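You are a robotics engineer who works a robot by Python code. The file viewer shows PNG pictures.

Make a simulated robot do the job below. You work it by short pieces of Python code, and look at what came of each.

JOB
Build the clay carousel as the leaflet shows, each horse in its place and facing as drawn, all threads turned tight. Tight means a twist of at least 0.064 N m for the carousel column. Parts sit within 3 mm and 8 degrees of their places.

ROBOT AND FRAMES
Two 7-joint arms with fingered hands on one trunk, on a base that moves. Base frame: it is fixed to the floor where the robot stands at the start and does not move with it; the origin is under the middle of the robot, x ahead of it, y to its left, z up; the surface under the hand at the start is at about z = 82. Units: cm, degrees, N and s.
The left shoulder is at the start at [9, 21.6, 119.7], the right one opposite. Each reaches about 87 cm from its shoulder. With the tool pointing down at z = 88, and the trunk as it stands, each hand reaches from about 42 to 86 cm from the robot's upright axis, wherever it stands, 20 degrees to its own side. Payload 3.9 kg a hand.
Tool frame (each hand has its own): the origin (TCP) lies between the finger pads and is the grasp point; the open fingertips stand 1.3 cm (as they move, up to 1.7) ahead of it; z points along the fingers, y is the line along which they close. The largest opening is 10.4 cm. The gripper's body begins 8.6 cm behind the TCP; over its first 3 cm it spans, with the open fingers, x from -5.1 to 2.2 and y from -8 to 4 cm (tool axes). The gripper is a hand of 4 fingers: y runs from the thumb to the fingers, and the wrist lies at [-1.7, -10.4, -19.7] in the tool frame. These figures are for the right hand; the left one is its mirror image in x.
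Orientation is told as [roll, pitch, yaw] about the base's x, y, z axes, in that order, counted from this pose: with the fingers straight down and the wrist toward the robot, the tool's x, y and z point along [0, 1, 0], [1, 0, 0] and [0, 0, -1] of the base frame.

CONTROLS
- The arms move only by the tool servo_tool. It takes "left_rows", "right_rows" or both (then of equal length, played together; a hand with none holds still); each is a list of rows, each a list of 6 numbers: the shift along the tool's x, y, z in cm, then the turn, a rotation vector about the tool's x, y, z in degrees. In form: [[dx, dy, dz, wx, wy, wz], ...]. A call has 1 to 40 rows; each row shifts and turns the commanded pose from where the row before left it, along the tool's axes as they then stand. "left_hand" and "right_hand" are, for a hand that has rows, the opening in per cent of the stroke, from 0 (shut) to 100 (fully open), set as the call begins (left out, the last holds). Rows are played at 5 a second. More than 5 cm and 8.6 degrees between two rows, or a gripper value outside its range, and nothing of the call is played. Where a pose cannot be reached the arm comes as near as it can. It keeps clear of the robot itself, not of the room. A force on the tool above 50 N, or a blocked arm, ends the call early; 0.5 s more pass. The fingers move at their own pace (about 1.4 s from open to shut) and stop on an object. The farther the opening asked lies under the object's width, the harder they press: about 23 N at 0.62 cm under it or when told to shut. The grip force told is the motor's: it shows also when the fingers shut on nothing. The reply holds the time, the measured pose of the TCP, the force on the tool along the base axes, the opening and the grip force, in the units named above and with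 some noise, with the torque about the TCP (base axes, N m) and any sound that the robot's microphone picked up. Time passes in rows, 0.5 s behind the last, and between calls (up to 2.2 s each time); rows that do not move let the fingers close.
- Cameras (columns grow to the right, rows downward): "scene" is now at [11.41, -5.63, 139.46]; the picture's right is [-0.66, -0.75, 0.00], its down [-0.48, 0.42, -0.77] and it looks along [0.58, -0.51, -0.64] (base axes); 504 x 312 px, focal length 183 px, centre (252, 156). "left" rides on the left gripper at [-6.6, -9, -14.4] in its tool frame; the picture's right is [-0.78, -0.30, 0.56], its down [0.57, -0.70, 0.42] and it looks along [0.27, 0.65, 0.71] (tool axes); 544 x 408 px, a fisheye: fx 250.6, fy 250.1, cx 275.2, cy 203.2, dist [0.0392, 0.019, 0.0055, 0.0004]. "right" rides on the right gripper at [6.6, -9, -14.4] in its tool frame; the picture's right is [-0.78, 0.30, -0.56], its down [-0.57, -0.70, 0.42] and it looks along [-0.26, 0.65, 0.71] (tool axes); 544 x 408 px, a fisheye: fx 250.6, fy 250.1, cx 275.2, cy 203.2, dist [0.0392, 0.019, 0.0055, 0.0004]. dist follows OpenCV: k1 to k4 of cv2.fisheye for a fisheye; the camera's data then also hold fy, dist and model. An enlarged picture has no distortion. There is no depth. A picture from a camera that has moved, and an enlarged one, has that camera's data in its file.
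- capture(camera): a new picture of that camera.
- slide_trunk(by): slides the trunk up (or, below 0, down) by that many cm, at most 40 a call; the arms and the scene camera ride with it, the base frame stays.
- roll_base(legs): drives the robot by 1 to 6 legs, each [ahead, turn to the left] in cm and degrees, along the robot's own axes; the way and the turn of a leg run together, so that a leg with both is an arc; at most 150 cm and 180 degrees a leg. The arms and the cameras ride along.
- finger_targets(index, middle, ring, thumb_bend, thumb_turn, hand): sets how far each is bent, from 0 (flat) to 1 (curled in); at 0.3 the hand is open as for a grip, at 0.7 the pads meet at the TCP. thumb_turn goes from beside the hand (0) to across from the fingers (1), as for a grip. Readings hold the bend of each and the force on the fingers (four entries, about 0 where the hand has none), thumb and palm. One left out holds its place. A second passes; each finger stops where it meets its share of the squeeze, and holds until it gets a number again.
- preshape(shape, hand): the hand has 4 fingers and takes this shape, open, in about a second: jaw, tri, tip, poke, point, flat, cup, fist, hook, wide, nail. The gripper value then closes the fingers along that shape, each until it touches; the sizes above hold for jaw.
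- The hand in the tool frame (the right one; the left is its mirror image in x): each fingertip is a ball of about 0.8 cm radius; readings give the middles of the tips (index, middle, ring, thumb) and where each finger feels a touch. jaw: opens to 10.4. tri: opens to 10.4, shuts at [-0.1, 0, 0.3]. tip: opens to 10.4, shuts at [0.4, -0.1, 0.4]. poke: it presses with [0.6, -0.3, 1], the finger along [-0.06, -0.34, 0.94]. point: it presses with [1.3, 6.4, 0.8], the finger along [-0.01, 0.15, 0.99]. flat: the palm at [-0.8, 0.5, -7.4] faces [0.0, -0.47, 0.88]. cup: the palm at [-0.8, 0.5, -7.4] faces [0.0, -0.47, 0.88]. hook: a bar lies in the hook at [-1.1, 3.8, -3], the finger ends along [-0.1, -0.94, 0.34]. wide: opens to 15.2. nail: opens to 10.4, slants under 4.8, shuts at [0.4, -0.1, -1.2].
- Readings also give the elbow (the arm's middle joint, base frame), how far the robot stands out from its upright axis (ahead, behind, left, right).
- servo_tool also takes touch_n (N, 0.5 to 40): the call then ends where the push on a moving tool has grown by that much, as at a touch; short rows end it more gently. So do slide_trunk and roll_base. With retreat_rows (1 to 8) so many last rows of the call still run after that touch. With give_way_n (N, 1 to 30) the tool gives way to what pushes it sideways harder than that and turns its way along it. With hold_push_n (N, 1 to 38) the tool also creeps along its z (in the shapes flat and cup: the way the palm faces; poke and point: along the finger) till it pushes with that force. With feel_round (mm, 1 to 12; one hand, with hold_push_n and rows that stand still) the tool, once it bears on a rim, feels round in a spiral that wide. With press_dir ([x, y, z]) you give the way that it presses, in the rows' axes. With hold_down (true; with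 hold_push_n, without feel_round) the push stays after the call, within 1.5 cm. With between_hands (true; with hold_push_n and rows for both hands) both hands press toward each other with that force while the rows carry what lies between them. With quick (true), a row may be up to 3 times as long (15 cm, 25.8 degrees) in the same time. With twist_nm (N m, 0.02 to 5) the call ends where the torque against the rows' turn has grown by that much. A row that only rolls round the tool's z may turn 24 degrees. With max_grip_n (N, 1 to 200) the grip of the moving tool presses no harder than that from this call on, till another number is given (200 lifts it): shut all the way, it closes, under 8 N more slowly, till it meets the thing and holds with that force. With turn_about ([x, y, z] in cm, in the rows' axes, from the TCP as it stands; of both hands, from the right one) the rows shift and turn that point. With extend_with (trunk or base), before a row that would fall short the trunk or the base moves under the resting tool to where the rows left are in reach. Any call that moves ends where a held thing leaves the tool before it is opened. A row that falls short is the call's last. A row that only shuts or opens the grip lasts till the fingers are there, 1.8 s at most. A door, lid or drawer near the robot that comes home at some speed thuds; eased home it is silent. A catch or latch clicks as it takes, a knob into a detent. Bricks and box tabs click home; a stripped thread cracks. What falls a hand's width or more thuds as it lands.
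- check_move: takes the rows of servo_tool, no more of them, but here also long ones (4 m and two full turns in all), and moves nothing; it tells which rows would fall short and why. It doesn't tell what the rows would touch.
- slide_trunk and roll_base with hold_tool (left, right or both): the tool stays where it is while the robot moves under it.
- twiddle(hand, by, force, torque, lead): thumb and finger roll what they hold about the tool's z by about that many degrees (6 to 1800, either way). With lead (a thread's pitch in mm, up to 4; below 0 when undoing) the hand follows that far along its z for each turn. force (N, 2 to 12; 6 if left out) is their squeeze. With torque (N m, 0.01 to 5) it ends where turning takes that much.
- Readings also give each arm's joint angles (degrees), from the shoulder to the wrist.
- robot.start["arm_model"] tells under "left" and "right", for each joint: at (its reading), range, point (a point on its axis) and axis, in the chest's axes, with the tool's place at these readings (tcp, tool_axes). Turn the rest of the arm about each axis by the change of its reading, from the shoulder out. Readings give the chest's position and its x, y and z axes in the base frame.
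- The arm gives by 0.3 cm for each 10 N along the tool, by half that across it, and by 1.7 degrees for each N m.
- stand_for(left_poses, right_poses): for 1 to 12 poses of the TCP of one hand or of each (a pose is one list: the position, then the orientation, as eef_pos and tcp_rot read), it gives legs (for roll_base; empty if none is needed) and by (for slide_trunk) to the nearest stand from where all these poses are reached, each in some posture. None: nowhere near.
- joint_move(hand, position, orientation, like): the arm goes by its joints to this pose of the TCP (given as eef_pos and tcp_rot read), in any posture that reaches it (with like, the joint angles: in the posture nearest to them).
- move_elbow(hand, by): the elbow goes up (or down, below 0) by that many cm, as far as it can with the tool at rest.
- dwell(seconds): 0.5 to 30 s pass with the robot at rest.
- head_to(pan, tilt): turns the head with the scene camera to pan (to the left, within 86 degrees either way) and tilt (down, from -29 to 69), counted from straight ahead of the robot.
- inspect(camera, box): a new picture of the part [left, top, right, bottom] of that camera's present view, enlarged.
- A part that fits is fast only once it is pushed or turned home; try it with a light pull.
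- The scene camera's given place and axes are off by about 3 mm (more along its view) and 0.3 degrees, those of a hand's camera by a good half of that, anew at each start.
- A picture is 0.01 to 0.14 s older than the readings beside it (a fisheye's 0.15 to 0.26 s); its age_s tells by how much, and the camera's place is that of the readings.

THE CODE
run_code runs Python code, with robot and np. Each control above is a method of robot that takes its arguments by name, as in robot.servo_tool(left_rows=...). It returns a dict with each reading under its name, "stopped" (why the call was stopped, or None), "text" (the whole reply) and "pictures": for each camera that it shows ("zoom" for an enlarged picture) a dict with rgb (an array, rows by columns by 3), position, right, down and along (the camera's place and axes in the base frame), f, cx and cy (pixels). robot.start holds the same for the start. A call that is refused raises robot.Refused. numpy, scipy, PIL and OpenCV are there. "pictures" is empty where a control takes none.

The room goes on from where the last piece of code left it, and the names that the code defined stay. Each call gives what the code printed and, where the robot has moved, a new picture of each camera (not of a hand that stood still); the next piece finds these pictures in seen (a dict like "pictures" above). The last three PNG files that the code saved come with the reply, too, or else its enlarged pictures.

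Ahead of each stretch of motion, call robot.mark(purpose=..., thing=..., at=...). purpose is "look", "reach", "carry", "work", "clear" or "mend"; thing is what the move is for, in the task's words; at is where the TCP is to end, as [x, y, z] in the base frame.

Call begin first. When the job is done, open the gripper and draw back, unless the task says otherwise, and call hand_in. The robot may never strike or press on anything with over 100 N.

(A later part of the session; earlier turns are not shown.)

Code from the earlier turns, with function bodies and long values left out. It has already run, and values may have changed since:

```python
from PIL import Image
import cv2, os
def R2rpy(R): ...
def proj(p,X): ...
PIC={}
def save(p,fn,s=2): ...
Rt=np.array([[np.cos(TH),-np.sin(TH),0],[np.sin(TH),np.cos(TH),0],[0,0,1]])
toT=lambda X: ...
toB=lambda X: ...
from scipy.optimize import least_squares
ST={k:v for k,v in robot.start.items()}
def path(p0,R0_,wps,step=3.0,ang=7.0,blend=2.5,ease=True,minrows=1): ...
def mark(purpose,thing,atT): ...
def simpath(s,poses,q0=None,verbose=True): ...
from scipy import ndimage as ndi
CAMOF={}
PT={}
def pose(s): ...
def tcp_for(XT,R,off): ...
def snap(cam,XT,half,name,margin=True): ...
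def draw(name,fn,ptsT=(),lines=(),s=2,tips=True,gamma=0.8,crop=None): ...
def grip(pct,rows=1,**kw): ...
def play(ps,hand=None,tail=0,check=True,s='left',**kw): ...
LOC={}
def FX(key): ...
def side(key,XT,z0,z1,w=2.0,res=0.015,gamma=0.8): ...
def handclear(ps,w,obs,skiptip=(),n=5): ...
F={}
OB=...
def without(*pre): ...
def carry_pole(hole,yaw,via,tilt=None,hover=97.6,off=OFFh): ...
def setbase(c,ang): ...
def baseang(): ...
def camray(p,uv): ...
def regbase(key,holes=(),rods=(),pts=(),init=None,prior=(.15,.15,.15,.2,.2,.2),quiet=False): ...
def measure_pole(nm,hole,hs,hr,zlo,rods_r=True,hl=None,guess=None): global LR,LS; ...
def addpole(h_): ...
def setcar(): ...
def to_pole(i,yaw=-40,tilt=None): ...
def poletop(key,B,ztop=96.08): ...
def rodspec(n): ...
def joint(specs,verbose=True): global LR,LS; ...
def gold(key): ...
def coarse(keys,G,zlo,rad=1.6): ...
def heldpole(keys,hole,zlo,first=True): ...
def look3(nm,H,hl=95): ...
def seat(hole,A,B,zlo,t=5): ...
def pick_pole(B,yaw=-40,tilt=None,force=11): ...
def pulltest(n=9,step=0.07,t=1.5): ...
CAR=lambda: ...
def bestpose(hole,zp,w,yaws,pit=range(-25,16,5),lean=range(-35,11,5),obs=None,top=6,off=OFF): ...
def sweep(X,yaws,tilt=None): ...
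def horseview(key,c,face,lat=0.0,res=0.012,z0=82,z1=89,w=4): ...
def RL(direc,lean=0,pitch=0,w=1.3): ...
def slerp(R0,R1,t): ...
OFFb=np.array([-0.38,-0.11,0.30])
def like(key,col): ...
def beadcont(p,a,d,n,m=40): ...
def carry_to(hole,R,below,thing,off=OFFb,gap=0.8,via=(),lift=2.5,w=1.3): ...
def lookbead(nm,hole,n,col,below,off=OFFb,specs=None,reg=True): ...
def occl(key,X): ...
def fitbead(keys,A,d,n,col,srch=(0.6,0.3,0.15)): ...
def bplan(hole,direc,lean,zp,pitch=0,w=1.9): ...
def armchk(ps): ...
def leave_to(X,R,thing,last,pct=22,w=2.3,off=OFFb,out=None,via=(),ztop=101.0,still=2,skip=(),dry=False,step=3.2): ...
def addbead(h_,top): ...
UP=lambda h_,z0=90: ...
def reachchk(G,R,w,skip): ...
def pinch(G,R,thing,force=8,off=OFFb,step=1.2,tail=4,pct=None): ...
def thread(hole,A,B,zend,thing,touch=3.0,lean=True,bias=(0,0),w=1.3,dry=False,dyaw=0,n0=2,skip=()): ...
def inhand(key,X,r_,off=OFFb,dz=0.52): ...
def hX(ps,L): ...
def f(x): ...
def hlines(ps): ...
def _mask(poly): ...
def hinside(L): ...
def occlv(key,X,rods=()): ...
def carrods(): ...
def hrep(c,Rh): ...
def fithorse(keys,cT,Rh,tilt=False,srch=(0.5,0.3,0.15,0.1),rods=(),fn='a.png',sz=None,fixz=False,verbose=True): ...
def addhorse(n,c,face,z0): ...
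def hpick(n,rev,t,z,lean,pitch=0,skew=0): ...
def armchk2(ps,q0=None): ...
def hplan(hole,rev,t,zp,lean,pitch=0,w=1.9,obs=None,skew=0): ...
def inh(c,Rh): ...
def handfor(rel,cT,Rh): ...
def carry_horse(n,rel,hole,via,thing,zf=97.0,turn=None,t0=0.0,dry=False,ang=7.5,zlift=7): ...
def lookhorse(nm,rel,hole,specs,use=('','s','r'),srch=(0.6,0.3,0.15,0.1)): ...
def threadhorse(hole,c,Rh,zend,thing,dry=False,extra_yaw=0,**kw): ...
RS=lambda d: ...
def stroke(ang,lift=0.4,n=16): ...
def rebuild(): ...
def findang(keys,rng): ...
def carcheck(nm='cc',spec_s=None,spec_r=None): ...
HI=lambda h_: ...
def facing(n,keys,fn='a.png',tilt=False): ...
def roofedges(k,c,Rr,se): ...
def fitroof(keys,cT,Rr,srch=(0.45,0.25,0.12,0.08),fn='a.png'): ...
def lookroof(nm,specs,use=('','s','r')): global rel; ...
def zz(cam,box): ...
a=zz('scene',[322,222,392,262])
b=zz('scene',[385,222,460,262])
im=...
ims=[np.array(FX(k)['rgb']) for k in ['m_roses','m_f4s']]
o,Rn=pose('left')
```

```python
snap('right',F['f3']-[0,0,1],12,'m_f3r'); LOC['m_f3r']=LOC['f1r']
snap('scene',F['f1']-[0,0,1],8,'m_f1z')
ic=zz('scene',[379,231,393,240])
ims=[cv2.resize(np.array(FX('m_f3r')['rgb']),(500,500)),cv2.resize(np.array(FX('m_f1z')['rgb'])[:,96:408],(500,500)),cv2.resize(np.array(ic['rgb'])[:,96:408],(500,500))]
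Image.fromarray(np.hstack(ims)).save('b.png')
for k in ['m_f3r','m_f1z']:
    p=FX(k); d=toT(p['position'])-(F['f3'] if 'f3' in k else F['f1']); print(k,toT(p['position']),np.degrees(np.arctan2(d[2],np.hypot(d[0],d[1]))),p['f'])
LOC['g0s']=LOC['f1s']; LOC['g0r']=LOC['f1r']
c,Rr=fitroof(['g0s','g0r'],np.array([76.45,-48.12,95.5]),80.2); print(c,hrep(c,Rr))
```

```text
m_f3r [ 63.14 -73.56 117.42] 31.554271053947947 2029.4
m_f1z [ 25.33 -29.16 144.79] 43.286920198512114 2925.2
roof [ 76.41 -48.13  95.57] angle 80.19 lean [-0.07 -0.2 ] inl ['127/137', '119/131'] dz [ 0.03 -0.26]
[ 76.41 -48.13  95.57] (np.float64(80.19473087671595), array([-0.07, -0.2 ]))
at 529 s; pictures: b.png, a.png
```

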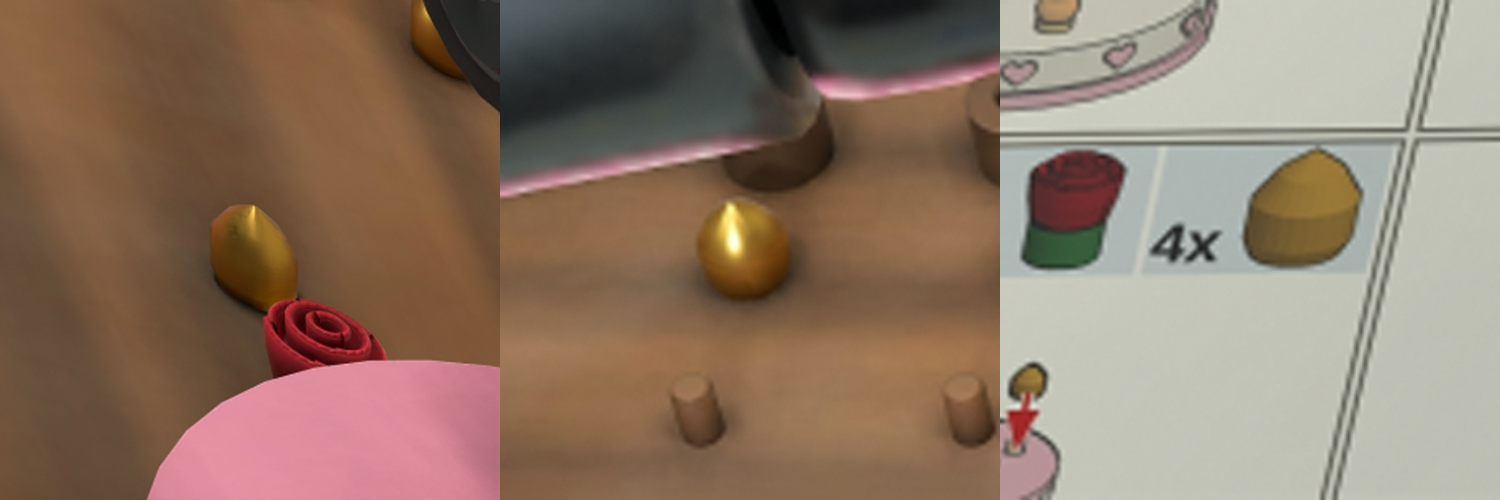

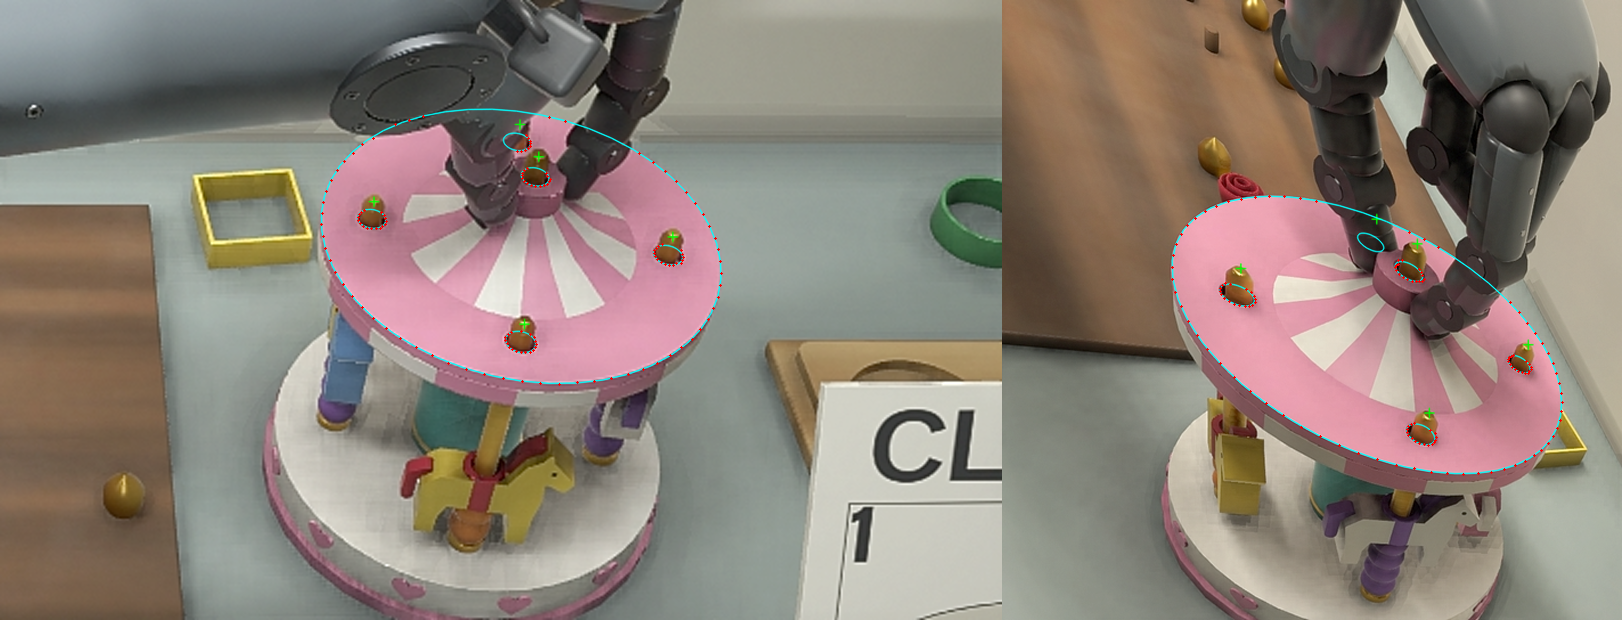

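```python
setbase(np.array([76.45,-48.12,84.33]),baseang()); rebuild()
def addroof():
    u,v=PT['bC'][:2]
    OB['roof']=(u,v,94.1,95.55,7.0); OB['knob']=(u,v,95,98.45,1.1)
    for i,r_ in enumerate(np.linspace(3.8,1.3,8)): OB['cone%d'%i]=(u,v,95,95.55+(3.95-r_)/(3.95-1.1)*1.75,r_)
addroof()
R4=RL(-55,0,0,1.6)
print(R2rpy(Rt.T@R4))
G=np.r_[F['f4'][:2],83.9]
reachchk(G,R4,2.8,['f4','board'])
for h,d in (('bF',-50),('bF',-40),('bB',-50),('bB',-40),('bR',-80),('bL',-80),('bR',-60),('bL',-60)):
    R_=RL(d,0,0,1.6); G_=np.r_[PT[h][:2],96.8]; p_=tcp_for(G_,R_,OFFb)
    print(h,d,handclear([(p_,R_)],2.6,without('P'+h,'roof'),n=3)); simpath('left',[(p_,R_)]*3)
ps=leave_to(np.r_[F['f4'][:2],86.6],R4,'finial','roof',pct=27,w=2.8,out=[0,0,0],via=[(75,-37.5,100.3)],ztop=101.3,still=3,dry=True)
```

```text
[ -0.52  -2.05 -40.72]
at grasp {'base': (2.27, 'inde'), 'roof': (3.1, 'inde'), 'bh3': (3.81, 'inde'), 'bh5': (3.82, 'inde')}
bF -50 {'cone0': (0.42, 'indeT'), 'cone1': (0.43, 'indeT'), 'cone2': (0.57, 'indeT')}
ikerr 0.00 {'fore': 8.7, 'wr': 10.2, 'hand': 15.1, 'cam': 8.8, 'fing': 18.3, 'parts': 14.1, 'wall': 24.6, 'elbowdeg': 99.0} q [ 51.  51. -56. 103.  41. -64.  52.]
bF -40 {'cone0': (0.6, 'indeT'), 'cone1': (0.69, 'indeT'), 'cone2': (0.88, 'indeT')}
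ikerr 0.01 {'fore': 7.0, 'wr': 8.5, 'hand': 13.5, 'cam': 7.9, 'fing': 17.6, 'parts': 13.7, 'wall': 25.9, 'elbowdeg': 99.0} q [ 51.  49. -56. 103.  35. -70.  62.]
bB -50 {'cone0': (0.36, 'thumT'), 'cone1': (0.38, 'thumT'), 'cone2': (0.53, 'thumT')}
ikerr 0.00 {'fore': 0.6, 'wr': 2.1, 'hand': 8.7, 'cam': 5.1, 'fing': 14.5, 'parts': 12.2, 'wall': 26.4, 'elbowdeg': 89.6} q [ 60.  35. -61.  90.  37. -67.  56.]
bB -40 {'cone0': (0.55, 'thumT'), 'cone1': (0.66, 'thumT'), 'cone2': (0.87, 'thumT')}
ikerr 0.00 {'fore': -1.0, 'wr': 0.5, 'hand': 7.3, 'cam': 5.1, 'fing': 13.9, 'parts': 12.4, 'wall': 27.7, 'elbowdeg': 88.6} q [ 60.  32. -61.  89.  32. -73.  66.]
bR -80 {'pin': (0.36, 'ring'), 'cone0': (0.72, 'indeT'), 'cone1': (0.85, 'indeT')}
ikerr 0.00 {'fore': 7.3, 'wr': 8.8, 'hand': 11.2, 'cam': 6.7, 'fing': 13.3, 'parts': 15.3, 'wall': 25.5, 'elbowdeg': 99.0} q [ 54.  51. -57. 105.  58. -55.  23.]
bL -80 {'cone0': (0.61, 'thumT'), 'cone1': (0.73, 'thumT'), 'cone2': (0.95, 'thumT')}
ikerr 0.01 {'fore': 12.8, 'wr': 14.3, 'hand': 20.2, 'cam': 14.0, 'fing': 22.5, 'parts': 12.1, 'wall': 15.2, 'elbowdeg': 77.0} q [ 63.  41. -58.  77.  72. -52.   3.]
bR -60 {'cone1': (0.32, 'indeT'), 'cone0': (0.37, 'indeT'), 'cone2': (0.43, 'indeT')}
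ikerr 0.00 {'fore': 4.8, 'wr': 6.3, 'hand': 9.1, 'cam': 3.0, 'fing': 12.0, 'parts': 15.3, 'wall': 29.1, 'elbowdeg': 99.0} q [ 52.  48. -58. 108.  41. -64.  49.]
bL -60 {'cone1': (0.2, 'thumT'), 'cone0': (0.27, 'thumT'), 'cone2': (0.3, 'thumT')}
ikerr 0.00 {'fore': 8.9, 'wr': 10.4, 'hand': 17.1, 'cam': 11.6, 'fing': 21.1, 'parts': 10.9, 'wall': 18.8, 'elbowdeg': 83.0} q [ 60.  40. -58.  83.  51. -56.  34.]
14 {'knob': (0.56, 'indeT'), 'pin': (0.95, 'indeT'), 'cone7': (1.44, 'thumT'), 'cone6': (1.52, 'thumT')}
ikerr 0.01 {'fore': 7.3, 'wr': 8.8, 'hand': 13.9, 'cam': 7.6, 'fing': 15.7, 'parts': 13.6, 'wall': 23.1, 'elbowdeg': 97.0} q [ 33.  60. -56. 109.  33. -48.  48.]
at 529 s; pictures: none, as the robot has not moved
```

```python
r=leave_to(np.r_[F['f4'][:2],86.4],R4,'finial','roof',pct=27,w=2.8,out=[0,0,0],via=[(75,-37.5,100.3)],ztop=101.3,still=3,step=2.8)
print(ST['left_fingertips'])
snap('left',F['f4']-[0,0,1],40,'n1'); snap('scene',F['f4']-[0,0,1],16,'n1s')
snap('scene',PT['bC']+[0,0,10],46,'n1c'); snap('right',PT['bC']+[0,0,10],70,'n1r'); LOC['n1c']=LOC['f1s']; LOC['n1r']=LOC['f1r']
c,Rr=fitroof(['n1c','n1r'],np.array([76.45,-48.12,95.5]),80.2)
draw('n1','b.png',[F['f4']],s=2)
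```

```text
16 {'knob': (0.42, 'indeT'), 'pin': (0.95, 'indeT'), 'cone7': (1.24, 'thumT'), 'cone6': (1.3, 'thumT')}
ikerr 0.02 {'fore': 7.3, 'wr': 8.8, 'hand': 13.9, 'cam': 7.6, 'fing': 15.7, 'parts': 13.5, 'wall': 23.1, 'elbowdeg': 97.0} q [ 33.  60. -56. 109.  33. -48.  48.]
left t=533.0 T [ 74.62 -34.48  86.76] rpyT [ -0.17  -1.93 -41.03] w 2.89 gf 0.0 F [0.1, -0.3, 1.0] M [0.02, 0.0, -0.03] stop: None
[[-0.89, 2.01, 0.29], [1.11, -0.36, -4.62], [2.95, -0.7, -5.39], [0.06, -2.22, 0.18]]
roof [ 76.42 -48.13  95.56] angle 80.17 lean [ 0.01 -0.18] inl ['148/158', '135/150'] dz [ 0.03 -0.25]
at 533 s; pictures: scene, left, a.png, b.png
```

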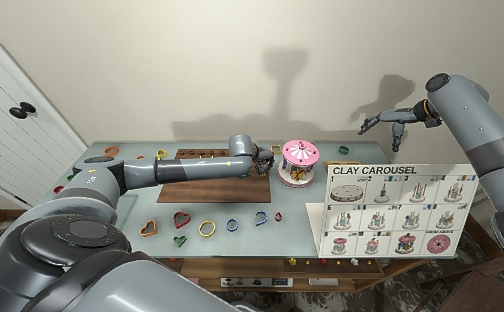

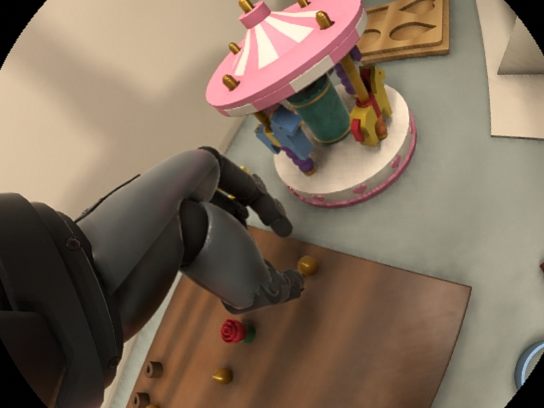

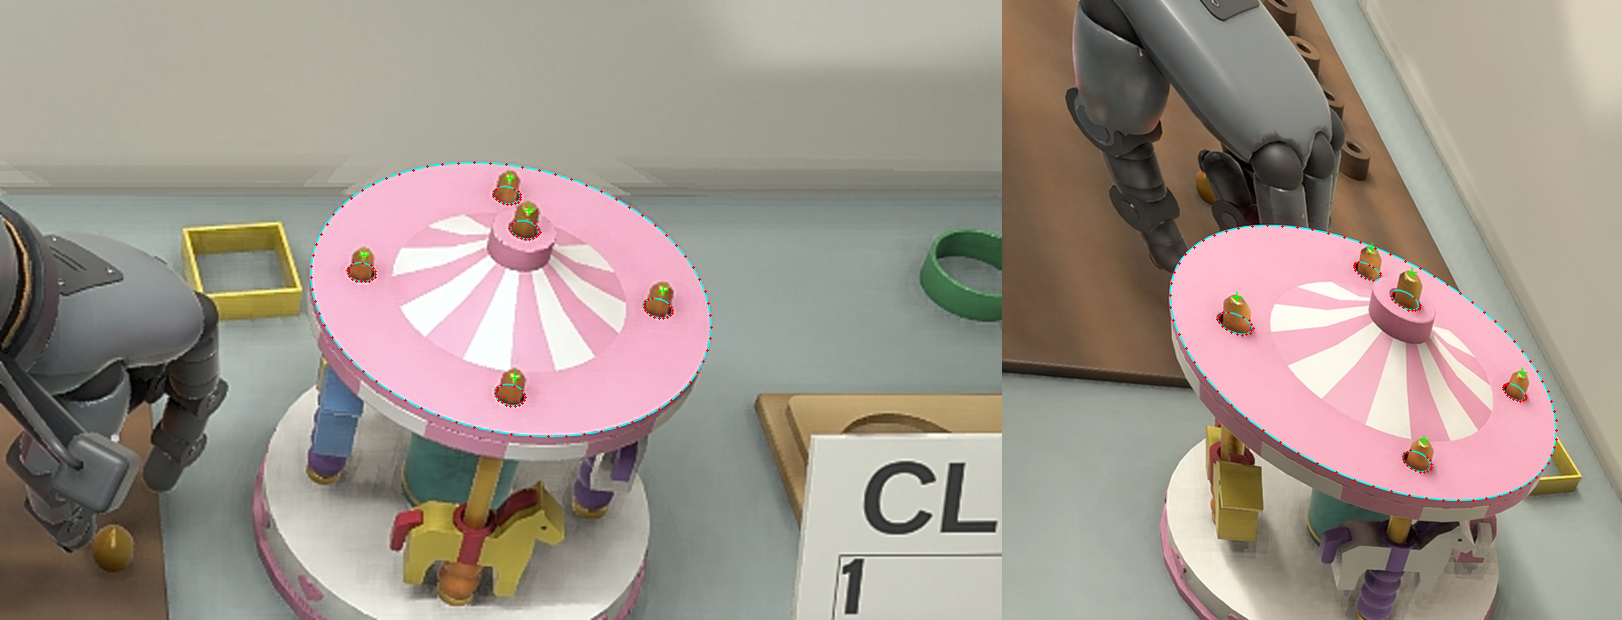

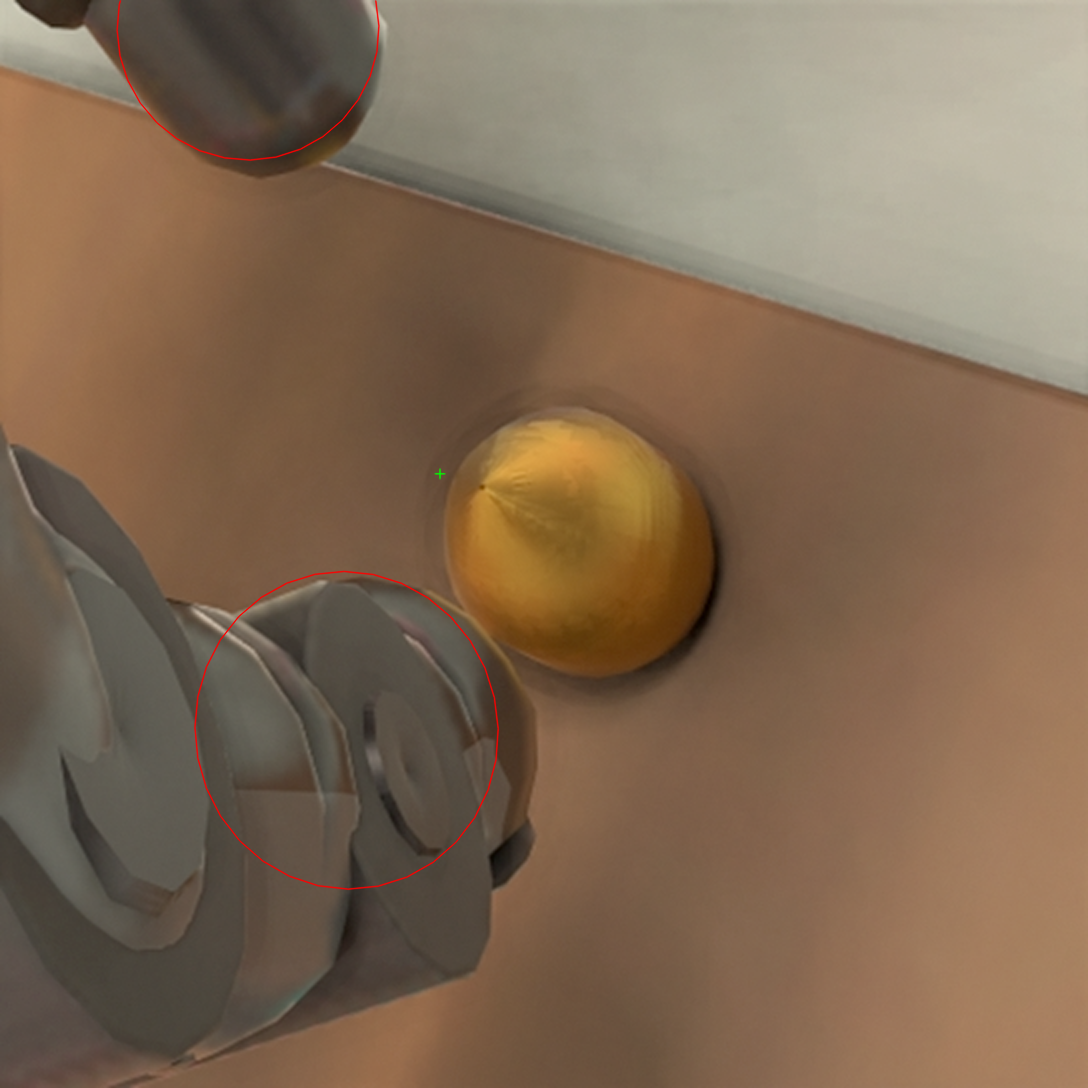

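```python
from scipy.spatial import ConvexHull
def lathe(A,d,prof,n=64):
    d=np.array(d,float); d/=np.linalg.norm(d); a=np.cross([0,1,0],d); a/=np.linalg.norm(a); b=np.cross(d,a); t=np.linspace(0,2*np.pi,n,endpoint=False)
    ring=np.outer(np.cos(t),a)+np.outer(np.sin(t),b)
    return np.vstack([np.array(A)+d*h+ring*r for r,h in prof])
def goldness(key):
    im=ndi.gaussian_filter(np.array(PIC[key]['rgb'],float),(0.7,0.7,0))+4; r,g,b=im[...,0],im[...,1],im[...,2]
    return np.clip((g-b)/(g+b),0,1)
def siledges(key,X,srch,nd=48,score=None,minstep=0.06,mask=None):
    p=FX(key); uv=proj(p,toB(X)); Gm=goldness(key) if score is None else score; H,W=Gm.shape
    sc=p['f']/((toB(X.mean(0))-p['position'])@p['along']); hv=uv[ConvexHull(uv).vertices]; hv=np.r_[hv,hv[:1]]
    S=np.r_[0,np.cumsum(np.linalg.norm(np.diff(hv,axis=0),axis=1))]; at=lambda s:np.array([np.interp(s%S[-1],S,hv[:,0]),np.interp(s%S[-1],S,hv[:,1])])
    out=[]; ds=np.arange(-srch-0.06,srch+0.06,0.005); cen=uv.mean(0)
    for s in np.linspace(0,S[-1],nd,endpoint=False):
        q=at(s); t=at(s+S[-1]/200)-at(s-S[-1]/200); n=np.array([t[1],-t[0]]); n/=np.linalg.norm(n); n*=np.sign(n@(q-cen))
        L=q+np.outer(ds*sc,n)
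        if L.min()<1 or L[:,0].max()>W-2 or L[:,1].max()>H-2: continue
        v=ndi.map_coordinates(Gm,[L[:,1]-0.5,L[:,0]-0.5],order=1); k=8
        g=np.array([v[i-k:i].mean()-v[i+1:i+k+1].mean() for i in range(12,len(ds)-12)]); i=g.argmax()
        if g[i]>minstep and 0<i<len(g)-1 and (mask is None or mask(key,L[i+12])): out.append((L[i+12],n,sc,g[i]))
    return out
FP=[(0.72,0),(0.8,0.7),(0.5,1.35),(0.0,1.85)]
def fitfin(keys,A,d=(0,0,1),prof=None,apex={},sig=(0.5,0.5,0.003,0.002),fitprof=False,fn='a.png',srch=(0.25,0.12,0.07),sz=0.0,extra=(),score=None,minstep=0.06,mask=None):
    """outline fit of a convex turned part: foot A, axis d. sig: priors for xy, (unused), z, lean"""
    prof=np.array(FP if prof is None else prof,float); A0=np.array(A,float); d0=np.array(d,float)/d[2]; nk=len(keys); x=np.zeros(5+nk+(6 if fitprof else 0)); P={k:FX(k) for k in keys}
    def model(x):
        pr=prof.copy()
        if fitprof: y=x[5+nk:]; pr[:3,0]+=y[:3]; pr[1:,1]+=y[3:]
        return A0+x[:3],d0+[x[3],x[4],0],pr
    for se in srch:
        a,dd,pr=model(x); E={k:siledges(k,lathe(a+[0,0,x[5+i]],dd,pr),se,score=None if score is None else score(k),minstep=minstep,mask=mask) for i,k in enumerate(keys)}
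        def f(x,parts=False):
            a,dd,pr=model(x); r=[]
            for i,k in enumerate(keys):
                aa=a+[0,0,x[5+i]]; uv=proj(P[k],toB(lathe(aa,dd,pr)))
                r.append(np.array([((uv@n).max()-e@n)/sc for e,n,sc,g in E[k]])/0.02)
            if parts: return r
            for i,k in enumerate(keys):
                if k in apex: r.append((proj(P[k],toB(a+[0,0,x[5+i]]+dd/np.linalg.norm(dd)*pr[-1,1]))-apex[k])/E[k][0][2]/0.008)
            return np.concatenate(r+[x[:2]/sig[0],[x[2]/sig[2]],x[3:5]/sig[3],x[5:5+nk]/max(sz,1e-4),x[5+nk:]/0.3])
        s=least_squares(f,x,loss='cauchy' if se<0.2 else 'soft_l1',f_scale=1.5,x_scale=0.01,diff_step=None); x=s.x
    a,dd,pr=model(x); rr=f(x,True); dd=dd/np.linalg.norm(dd)
    print('foot',a,'lean',np.degrees(dd[:2]),'inl',['%d/%d'%((np.abs(q)<1.5).sum(),len(q)) for q in rr],'dz',x[5:5+nk].round(2),pr.round(2).tolist() if fitprof else '')
    if fn:
        ims=[]
        for i,k in enumerate(keys):
            H,W=P[k]['rgb'].shape[:2]; s_=520/H; aa=a+[0,0,x[5+i]]; X=lathe(aa,dd,pr); uv=proj(P[k],toB(X)); hv=ConvexHull(uv).vertices
            im=draw(k,None,[aa+dd*pr[-1,1],aa]+list(extra),[X[np.r_[hv,hv[0]]]],s=s_,tips=CAMOF[k]=='left')
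            for e in E[k]: cv2.circle(im,tuple(int(round(t*s_-0.5)) for t in e[0]),1,(255,0,255),-1)
            ims.append(im[:520,max(0,(im.shape[1]-520)//2):][:,:520])
        Image.fromarray(np.hstack(ims)).save(fn)
    return a,dd,pr
a,dd,pr=fitfin(['n1'],np.r_[F['f4'][:2],82.53],apex={'n1':np.array([483,487])/2},fitprof=True,fn='a.png')
a,dd,pr=fitfin(['m_f4s'],np.r_[F['f4'][:2],82.53],prof=pr,fn='b.png')
a,dd,pr=fitfin(['m_f3r'],np.r_[F['f3'][:2],82.53],prof=pr,fitprof=True,fn='c.png')
```

```text
foot [ 74.23 -34.6   82.53] lean [-0.   -0.02] inl ['44/46'] dz [-0.] [[0.72, 0.0], [0.76, 0.8], [0.52, 1.32], [0.0, 1.78]]
foot [ 74.64 -34.6   82.53] lean [-0.02  0.01] inl ['35/45'] dz [-0.] 
foot [ 77.8  -21.73  82.53] lean [ 0. -0.] inl ['37/42'] dz [0.] [[0.64, 0.0], [0.79, 0.58], [0.58, 1.37], [0.0, 1.91]]
at 533 s; pictures: a.png, b.png, c.png
```

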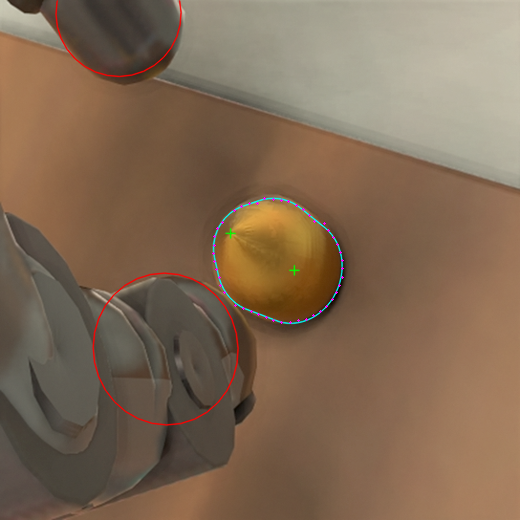

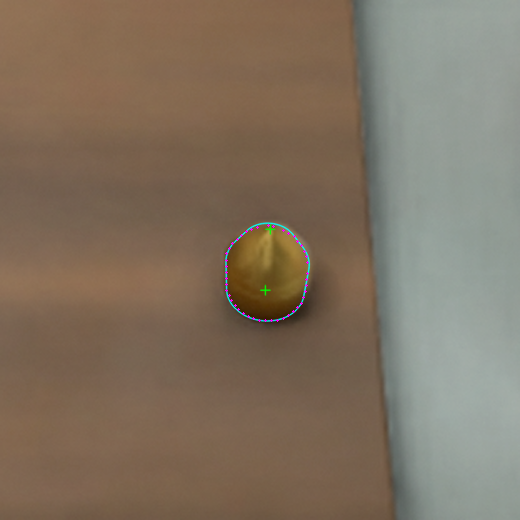

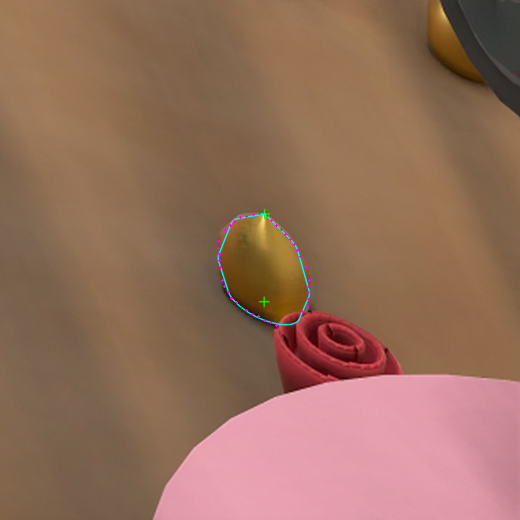

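```python
FP=[(0.70,0),(0.78,0.72),(0.54,1.35),(0.0,1.85)]
Gf=np.array([74.22,-34.6,84.25]); o,Rn=pose('left'); mark('reach','finial',toT(tcp_for(Gf-[0,0,0.4],R4,OFFb)))
r=play(path(o,Rn,[(tcp_for(Gf,R4,OFFb),R4)],step=0.6),hand=21,tail=2,touch_n=2.5)
print(ST['left_fingertips'],ST['left_finger forces'])
snap('left',[74.22,-34.6,83.6],40,'n2'); snap('scene',[74.3,-34.6,83.8],16,'n2s')
def apexpx(key,A,d=(0,0,1),H=1.85):
    p=FX(key); u=proj(p,toB(np.array(A)+np.array(d)*H)); return u
a,dd,pr=fitfin(['n2'],[74.22,-34.6,82.53],fn='a.png')
o,Rn=pose('left'); print('pinch',toT(o+Rn@OFFb),[toT(o+Rn@np.array(t)) for t in np.array(ST['left_fingertips'])[[0,3]]])
draw('n2','b.png',s=2); draw('n2s','c.png',s=2)
```

```text
left t=534.8 T [ 74.83 -34.21  84.55] rpyT [ -0.63  -2.27 -40.69] w 1.9 gf 0.1 F [-0.5, -0.2, -0.9] M [0.01, 0.02, 0.01] stop: None
[[-0.77, 1.82, 0.39], [1.11, -0.36, -4.62], [2.95, -0.7, -5.39], [0.0, -1.89, 0.29]] [0.0, 0.1, 0.0, 0.0, 0.1, 0.0]
foot [ 74.63 -34.59  82.53] lean [0.02 0.04] inl ['30/44'] dz [0.] 
pinch [ 74.5  -34.44  84.25] [array([ 75.71, -35.99,  84.24]), array([ 73.4 , -32.99,  84.18])]
at 535 s; pictures: scene, left, a.png, b.png, c.png
```

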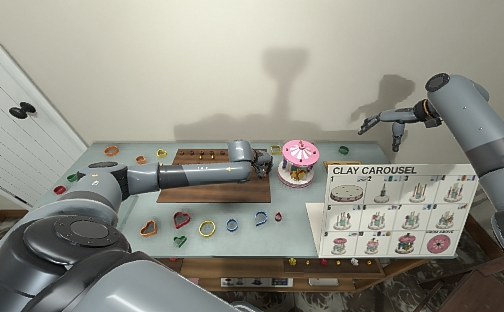

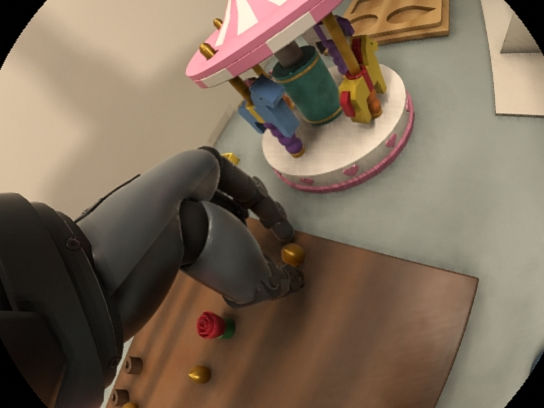

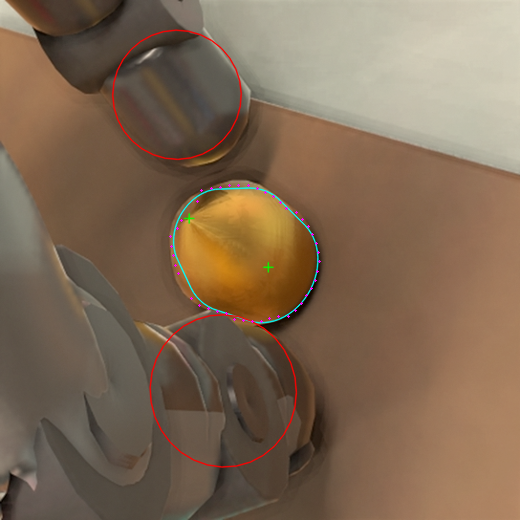

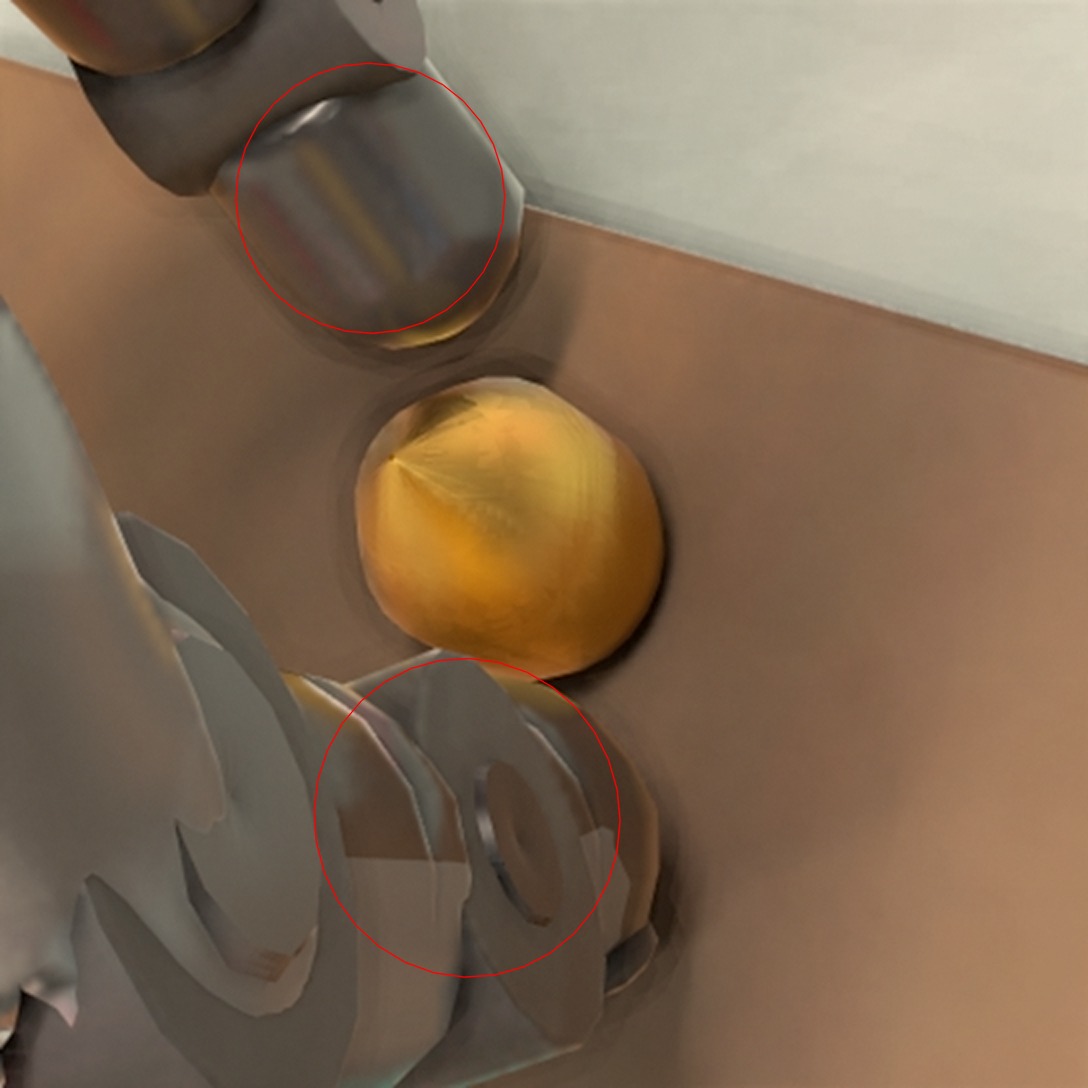

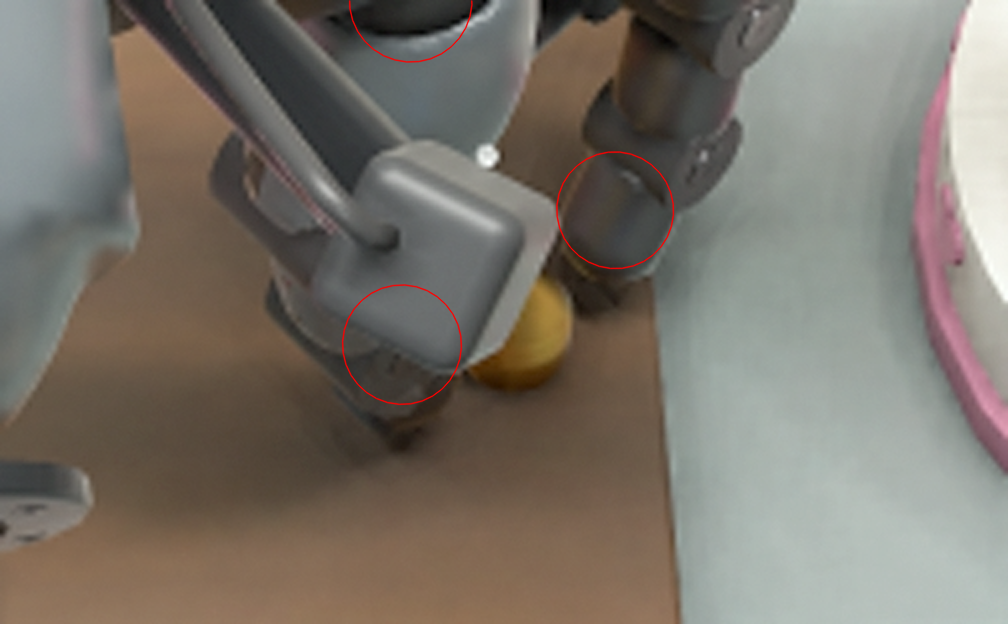

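```python
a,dd,pr=fitfin(['n2'],[74.63,-34.6,82.53],apex={'n2':np.array([392,458])/2},fitprof=True,fn=None,srch=(0.2,0.12,0.08))
o,Rn=pose('left'); G=toT(o+Rn@OFFb); e=np.r_[a[:2]-G[:2],0]; print(e)
ps=[(o+toB(e*min(1,(i+1)/2))*0.8-[0,0,0.09*(i+1)],Rn) for i in range(9)]
r=play(ps,touch_n=1.5,check=False)
o,Rn=pose('left'); print('pinch',toT(o+Rn@OFFb),ST['left_fingertips'],ST['left_finger forces'],ST['left_touch'])
snap('left',[74.6,-34.6,83.6],40,'n3')
a,dd,_=fitfin(['n3'],a,prof=pr,fn='a.png'); o,Rn=pose('left'); print('finial in tool',Rn.T@(toB(a+[0,0,1.2])-o))
```

```text
foot [ 74.67 -34.58  82.53] lean [0.   0.01] inl ['38/48'] dz [-0.] [[0.74, 0.0], [0.79, 0.83], [0.68, 1.08], [0.0, 1.84]]
[ 0.16 -0.14  0.  ]
left t=536.4 T [ 75.02 -34.36  84.21] rpyT [ -0.75  -2.25 -40.51] w 2.24 gf 0.0 F [0.1, 0.1, 0.4] M [0.01, 0.04, -0.02] stop: stopped in row 5 (left hand): the force on the tool changed by as much as was asked; the commanded pose now lies on the row's line, as far along as the tool got
["stopped in row 5 (left hand): the force on the tool changed by as much as was asked; the commanded pose now lies on the row's line, as far along as the tool got"]
pinch [ 74.69 -34.59  83.91] [[-0.77, 1.82, 0.39], [1.11, -0.36, -4.62], [2.95, -0.7, -5.39], [-0.03, -1.88, 0.15]] [0.1, 0.0, 0.0, 0.0, 0.1, 0.1] [[-0.6, 1.02, 0.43], None, None, [-0.21, -1.07, 0.18]]
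foot [ 74.69 -34.66  82.53] lean [0.   0.01] inl ['38/45'] dz [0.] 
finial in tool [-0.43 -0.07  0.48]
at 536 s; pictures: scene, left, a.png
```

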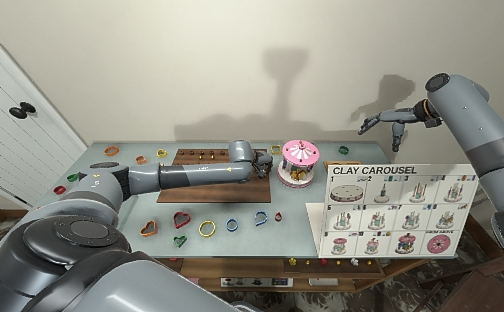

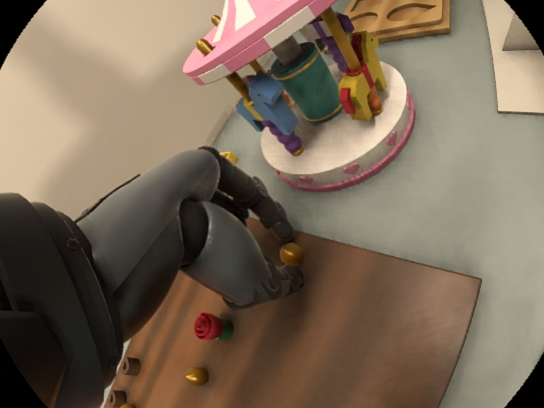

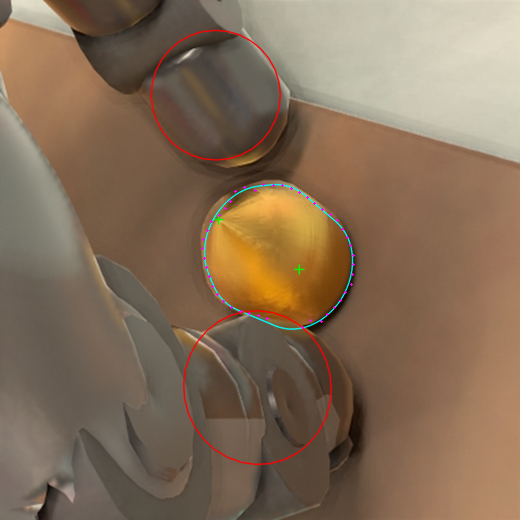

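```python
ST['left_touch']=None
mark('reach','finial',toT(pose('left')[0]))
r=grip(0,rows=4,max_grip_n=5); print(ST['left_touch'])
snap('left',[74.6,-34.6,83.6],40,'n4'); draw('n4','b.png',s=2)
a,dd,_=fitfin(['n4'],a,prof=pr,fn='a.png'); o,Rn=pose('left'); print('finial in tool',Rn.T@(toB(a+[0,0,1.2])-o))
if ST['left_touch']:
  for i in (0,3):
    t=ST['left_touch'][i]
    if t: print('touch',toT(o+Rn@np.array(t))-a,'mid',toT(o+Rn@np.array(ST['left_fingertips'][i]))-a)
```

```text
left t=538.0 T [ 74.96 -34.19  84.2 ] rpyT [ -0.72  -2.23 -40.58] w 0.8 gf 5.1 F [-0.6, -0.6, -0.2] M [-0.01, -0.03, 0.0] stop: None
[[-0.73, 0.99, 0.36], [1.02, -0.28, -5.33], [2.98, -0.61, -6.21], [0.1, -1.51, 0.33]] [5.8, 0.1, 0.0, 0.0, 6.0, 0.0]
[[-0.6, 0.65, 0.47], None, None, [-0.24, -0.92, 0.39]]
foot [ 74.66 -34.4   82.53] lean [0. 0.] inl ['27/33'] dz [0.] 
finial in tool [-0.35 -0.11  0.47]
touch [ 0.41 -0.68  1.23] mid [ 0.58 -1.    1.36]
touch [-0.55  0.61  1.25] mid [-0.78  1.26  1.28]
at 538 s; pictures: scene, left, b.png, a.png
```

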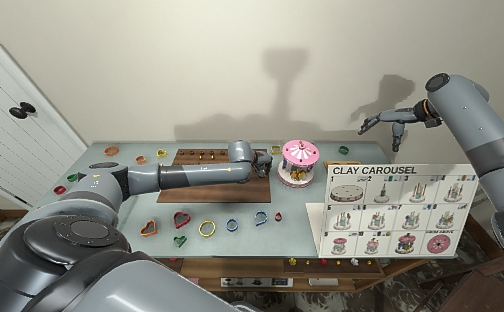

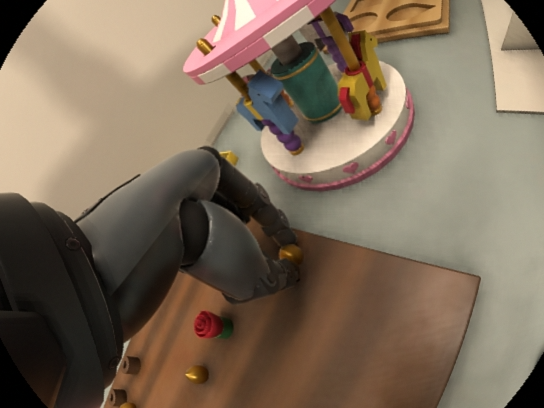

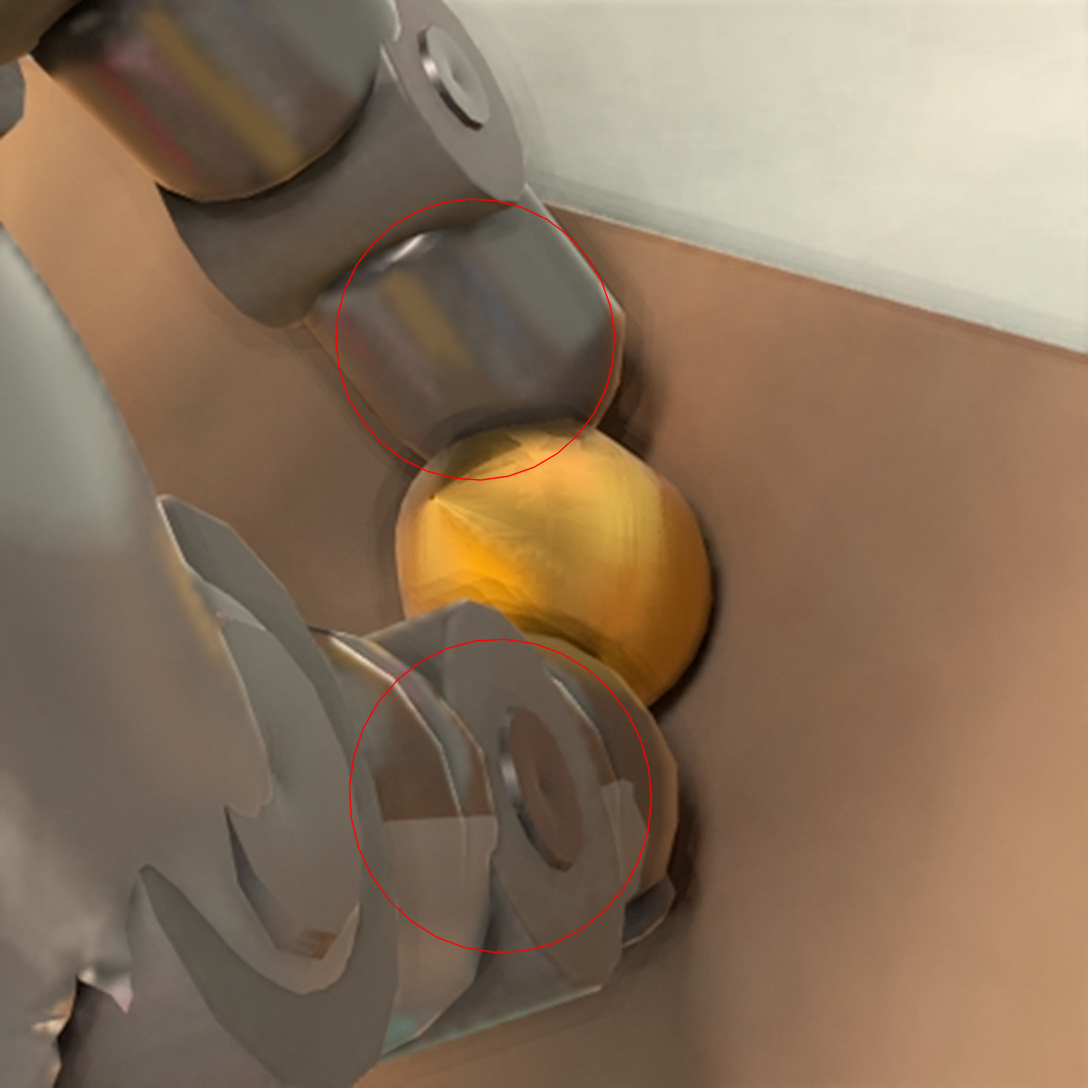

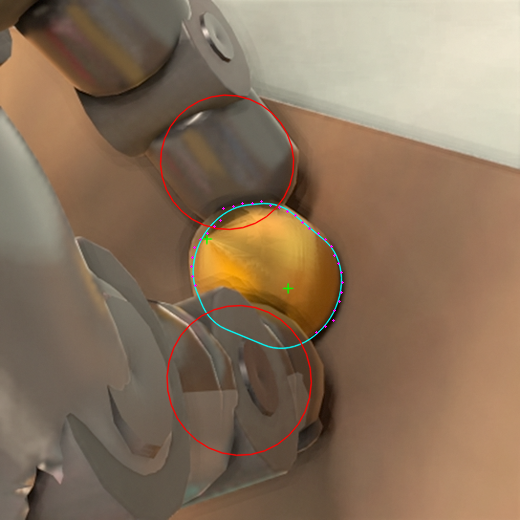

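```python
o,Rn=pose('left'); relF=(Rn.T@(toB(a)-o),Rn.T@np.array([0,0,1.]))
mark('carry','finial',np.r_[PT['bF'][:2],98.5])
ST['left_touch']=None
r=play([(o+[0,0,z],Rn) for z in (0.25,0.7,1.4,2.2)],check=False)
print(ST['left_fingertips'],ST['left_finger forces'],ST['left_touch'])
o,Rn=pose('left'); A=toT(o+Rn@relF[0]); snap('left',A+[0,0,1],40,'n5'); snap('scene',A+[0,0,1],14,'n5s')
a5,d5,_=fitfin(['n5'],A,prof=pr,fn='a.png',sig=(0.3,0,0.05,0.1)); print('expected',A)
draw('n5','b.png',s=2); draw('n5s','c.png',s=2)
```

```text
left t=539.3 T [ 74.91 -34.2   86.44] rpyT [ -0.73  -2.22 -40.52] w 0.8 gf 5.0 F [0.0, 0.0, 0.4] M [0.0, 0.01, 0.01] stop: None
[[-0.73, 0.99, 0.36], [1.08, -0.25, -5.5], [2.98, -0.61, -6.21], [0.1, -1.51, 0.33]] [6.0, 0.1, 0.0, 0.0, 5.9, 0.0] [[-0.51, 0.63, 0.43], None, None, [-0.28, -0.69, 0.27]]
foot [ 74.7  -34.44  84.77] lean [-8.38  3.62] inl ['28/34'] dz [0.] 
expected [ 74.61 -34.41  84.77]
at 539 s; pictures: scene, left, a.png, b.png, c.png
```

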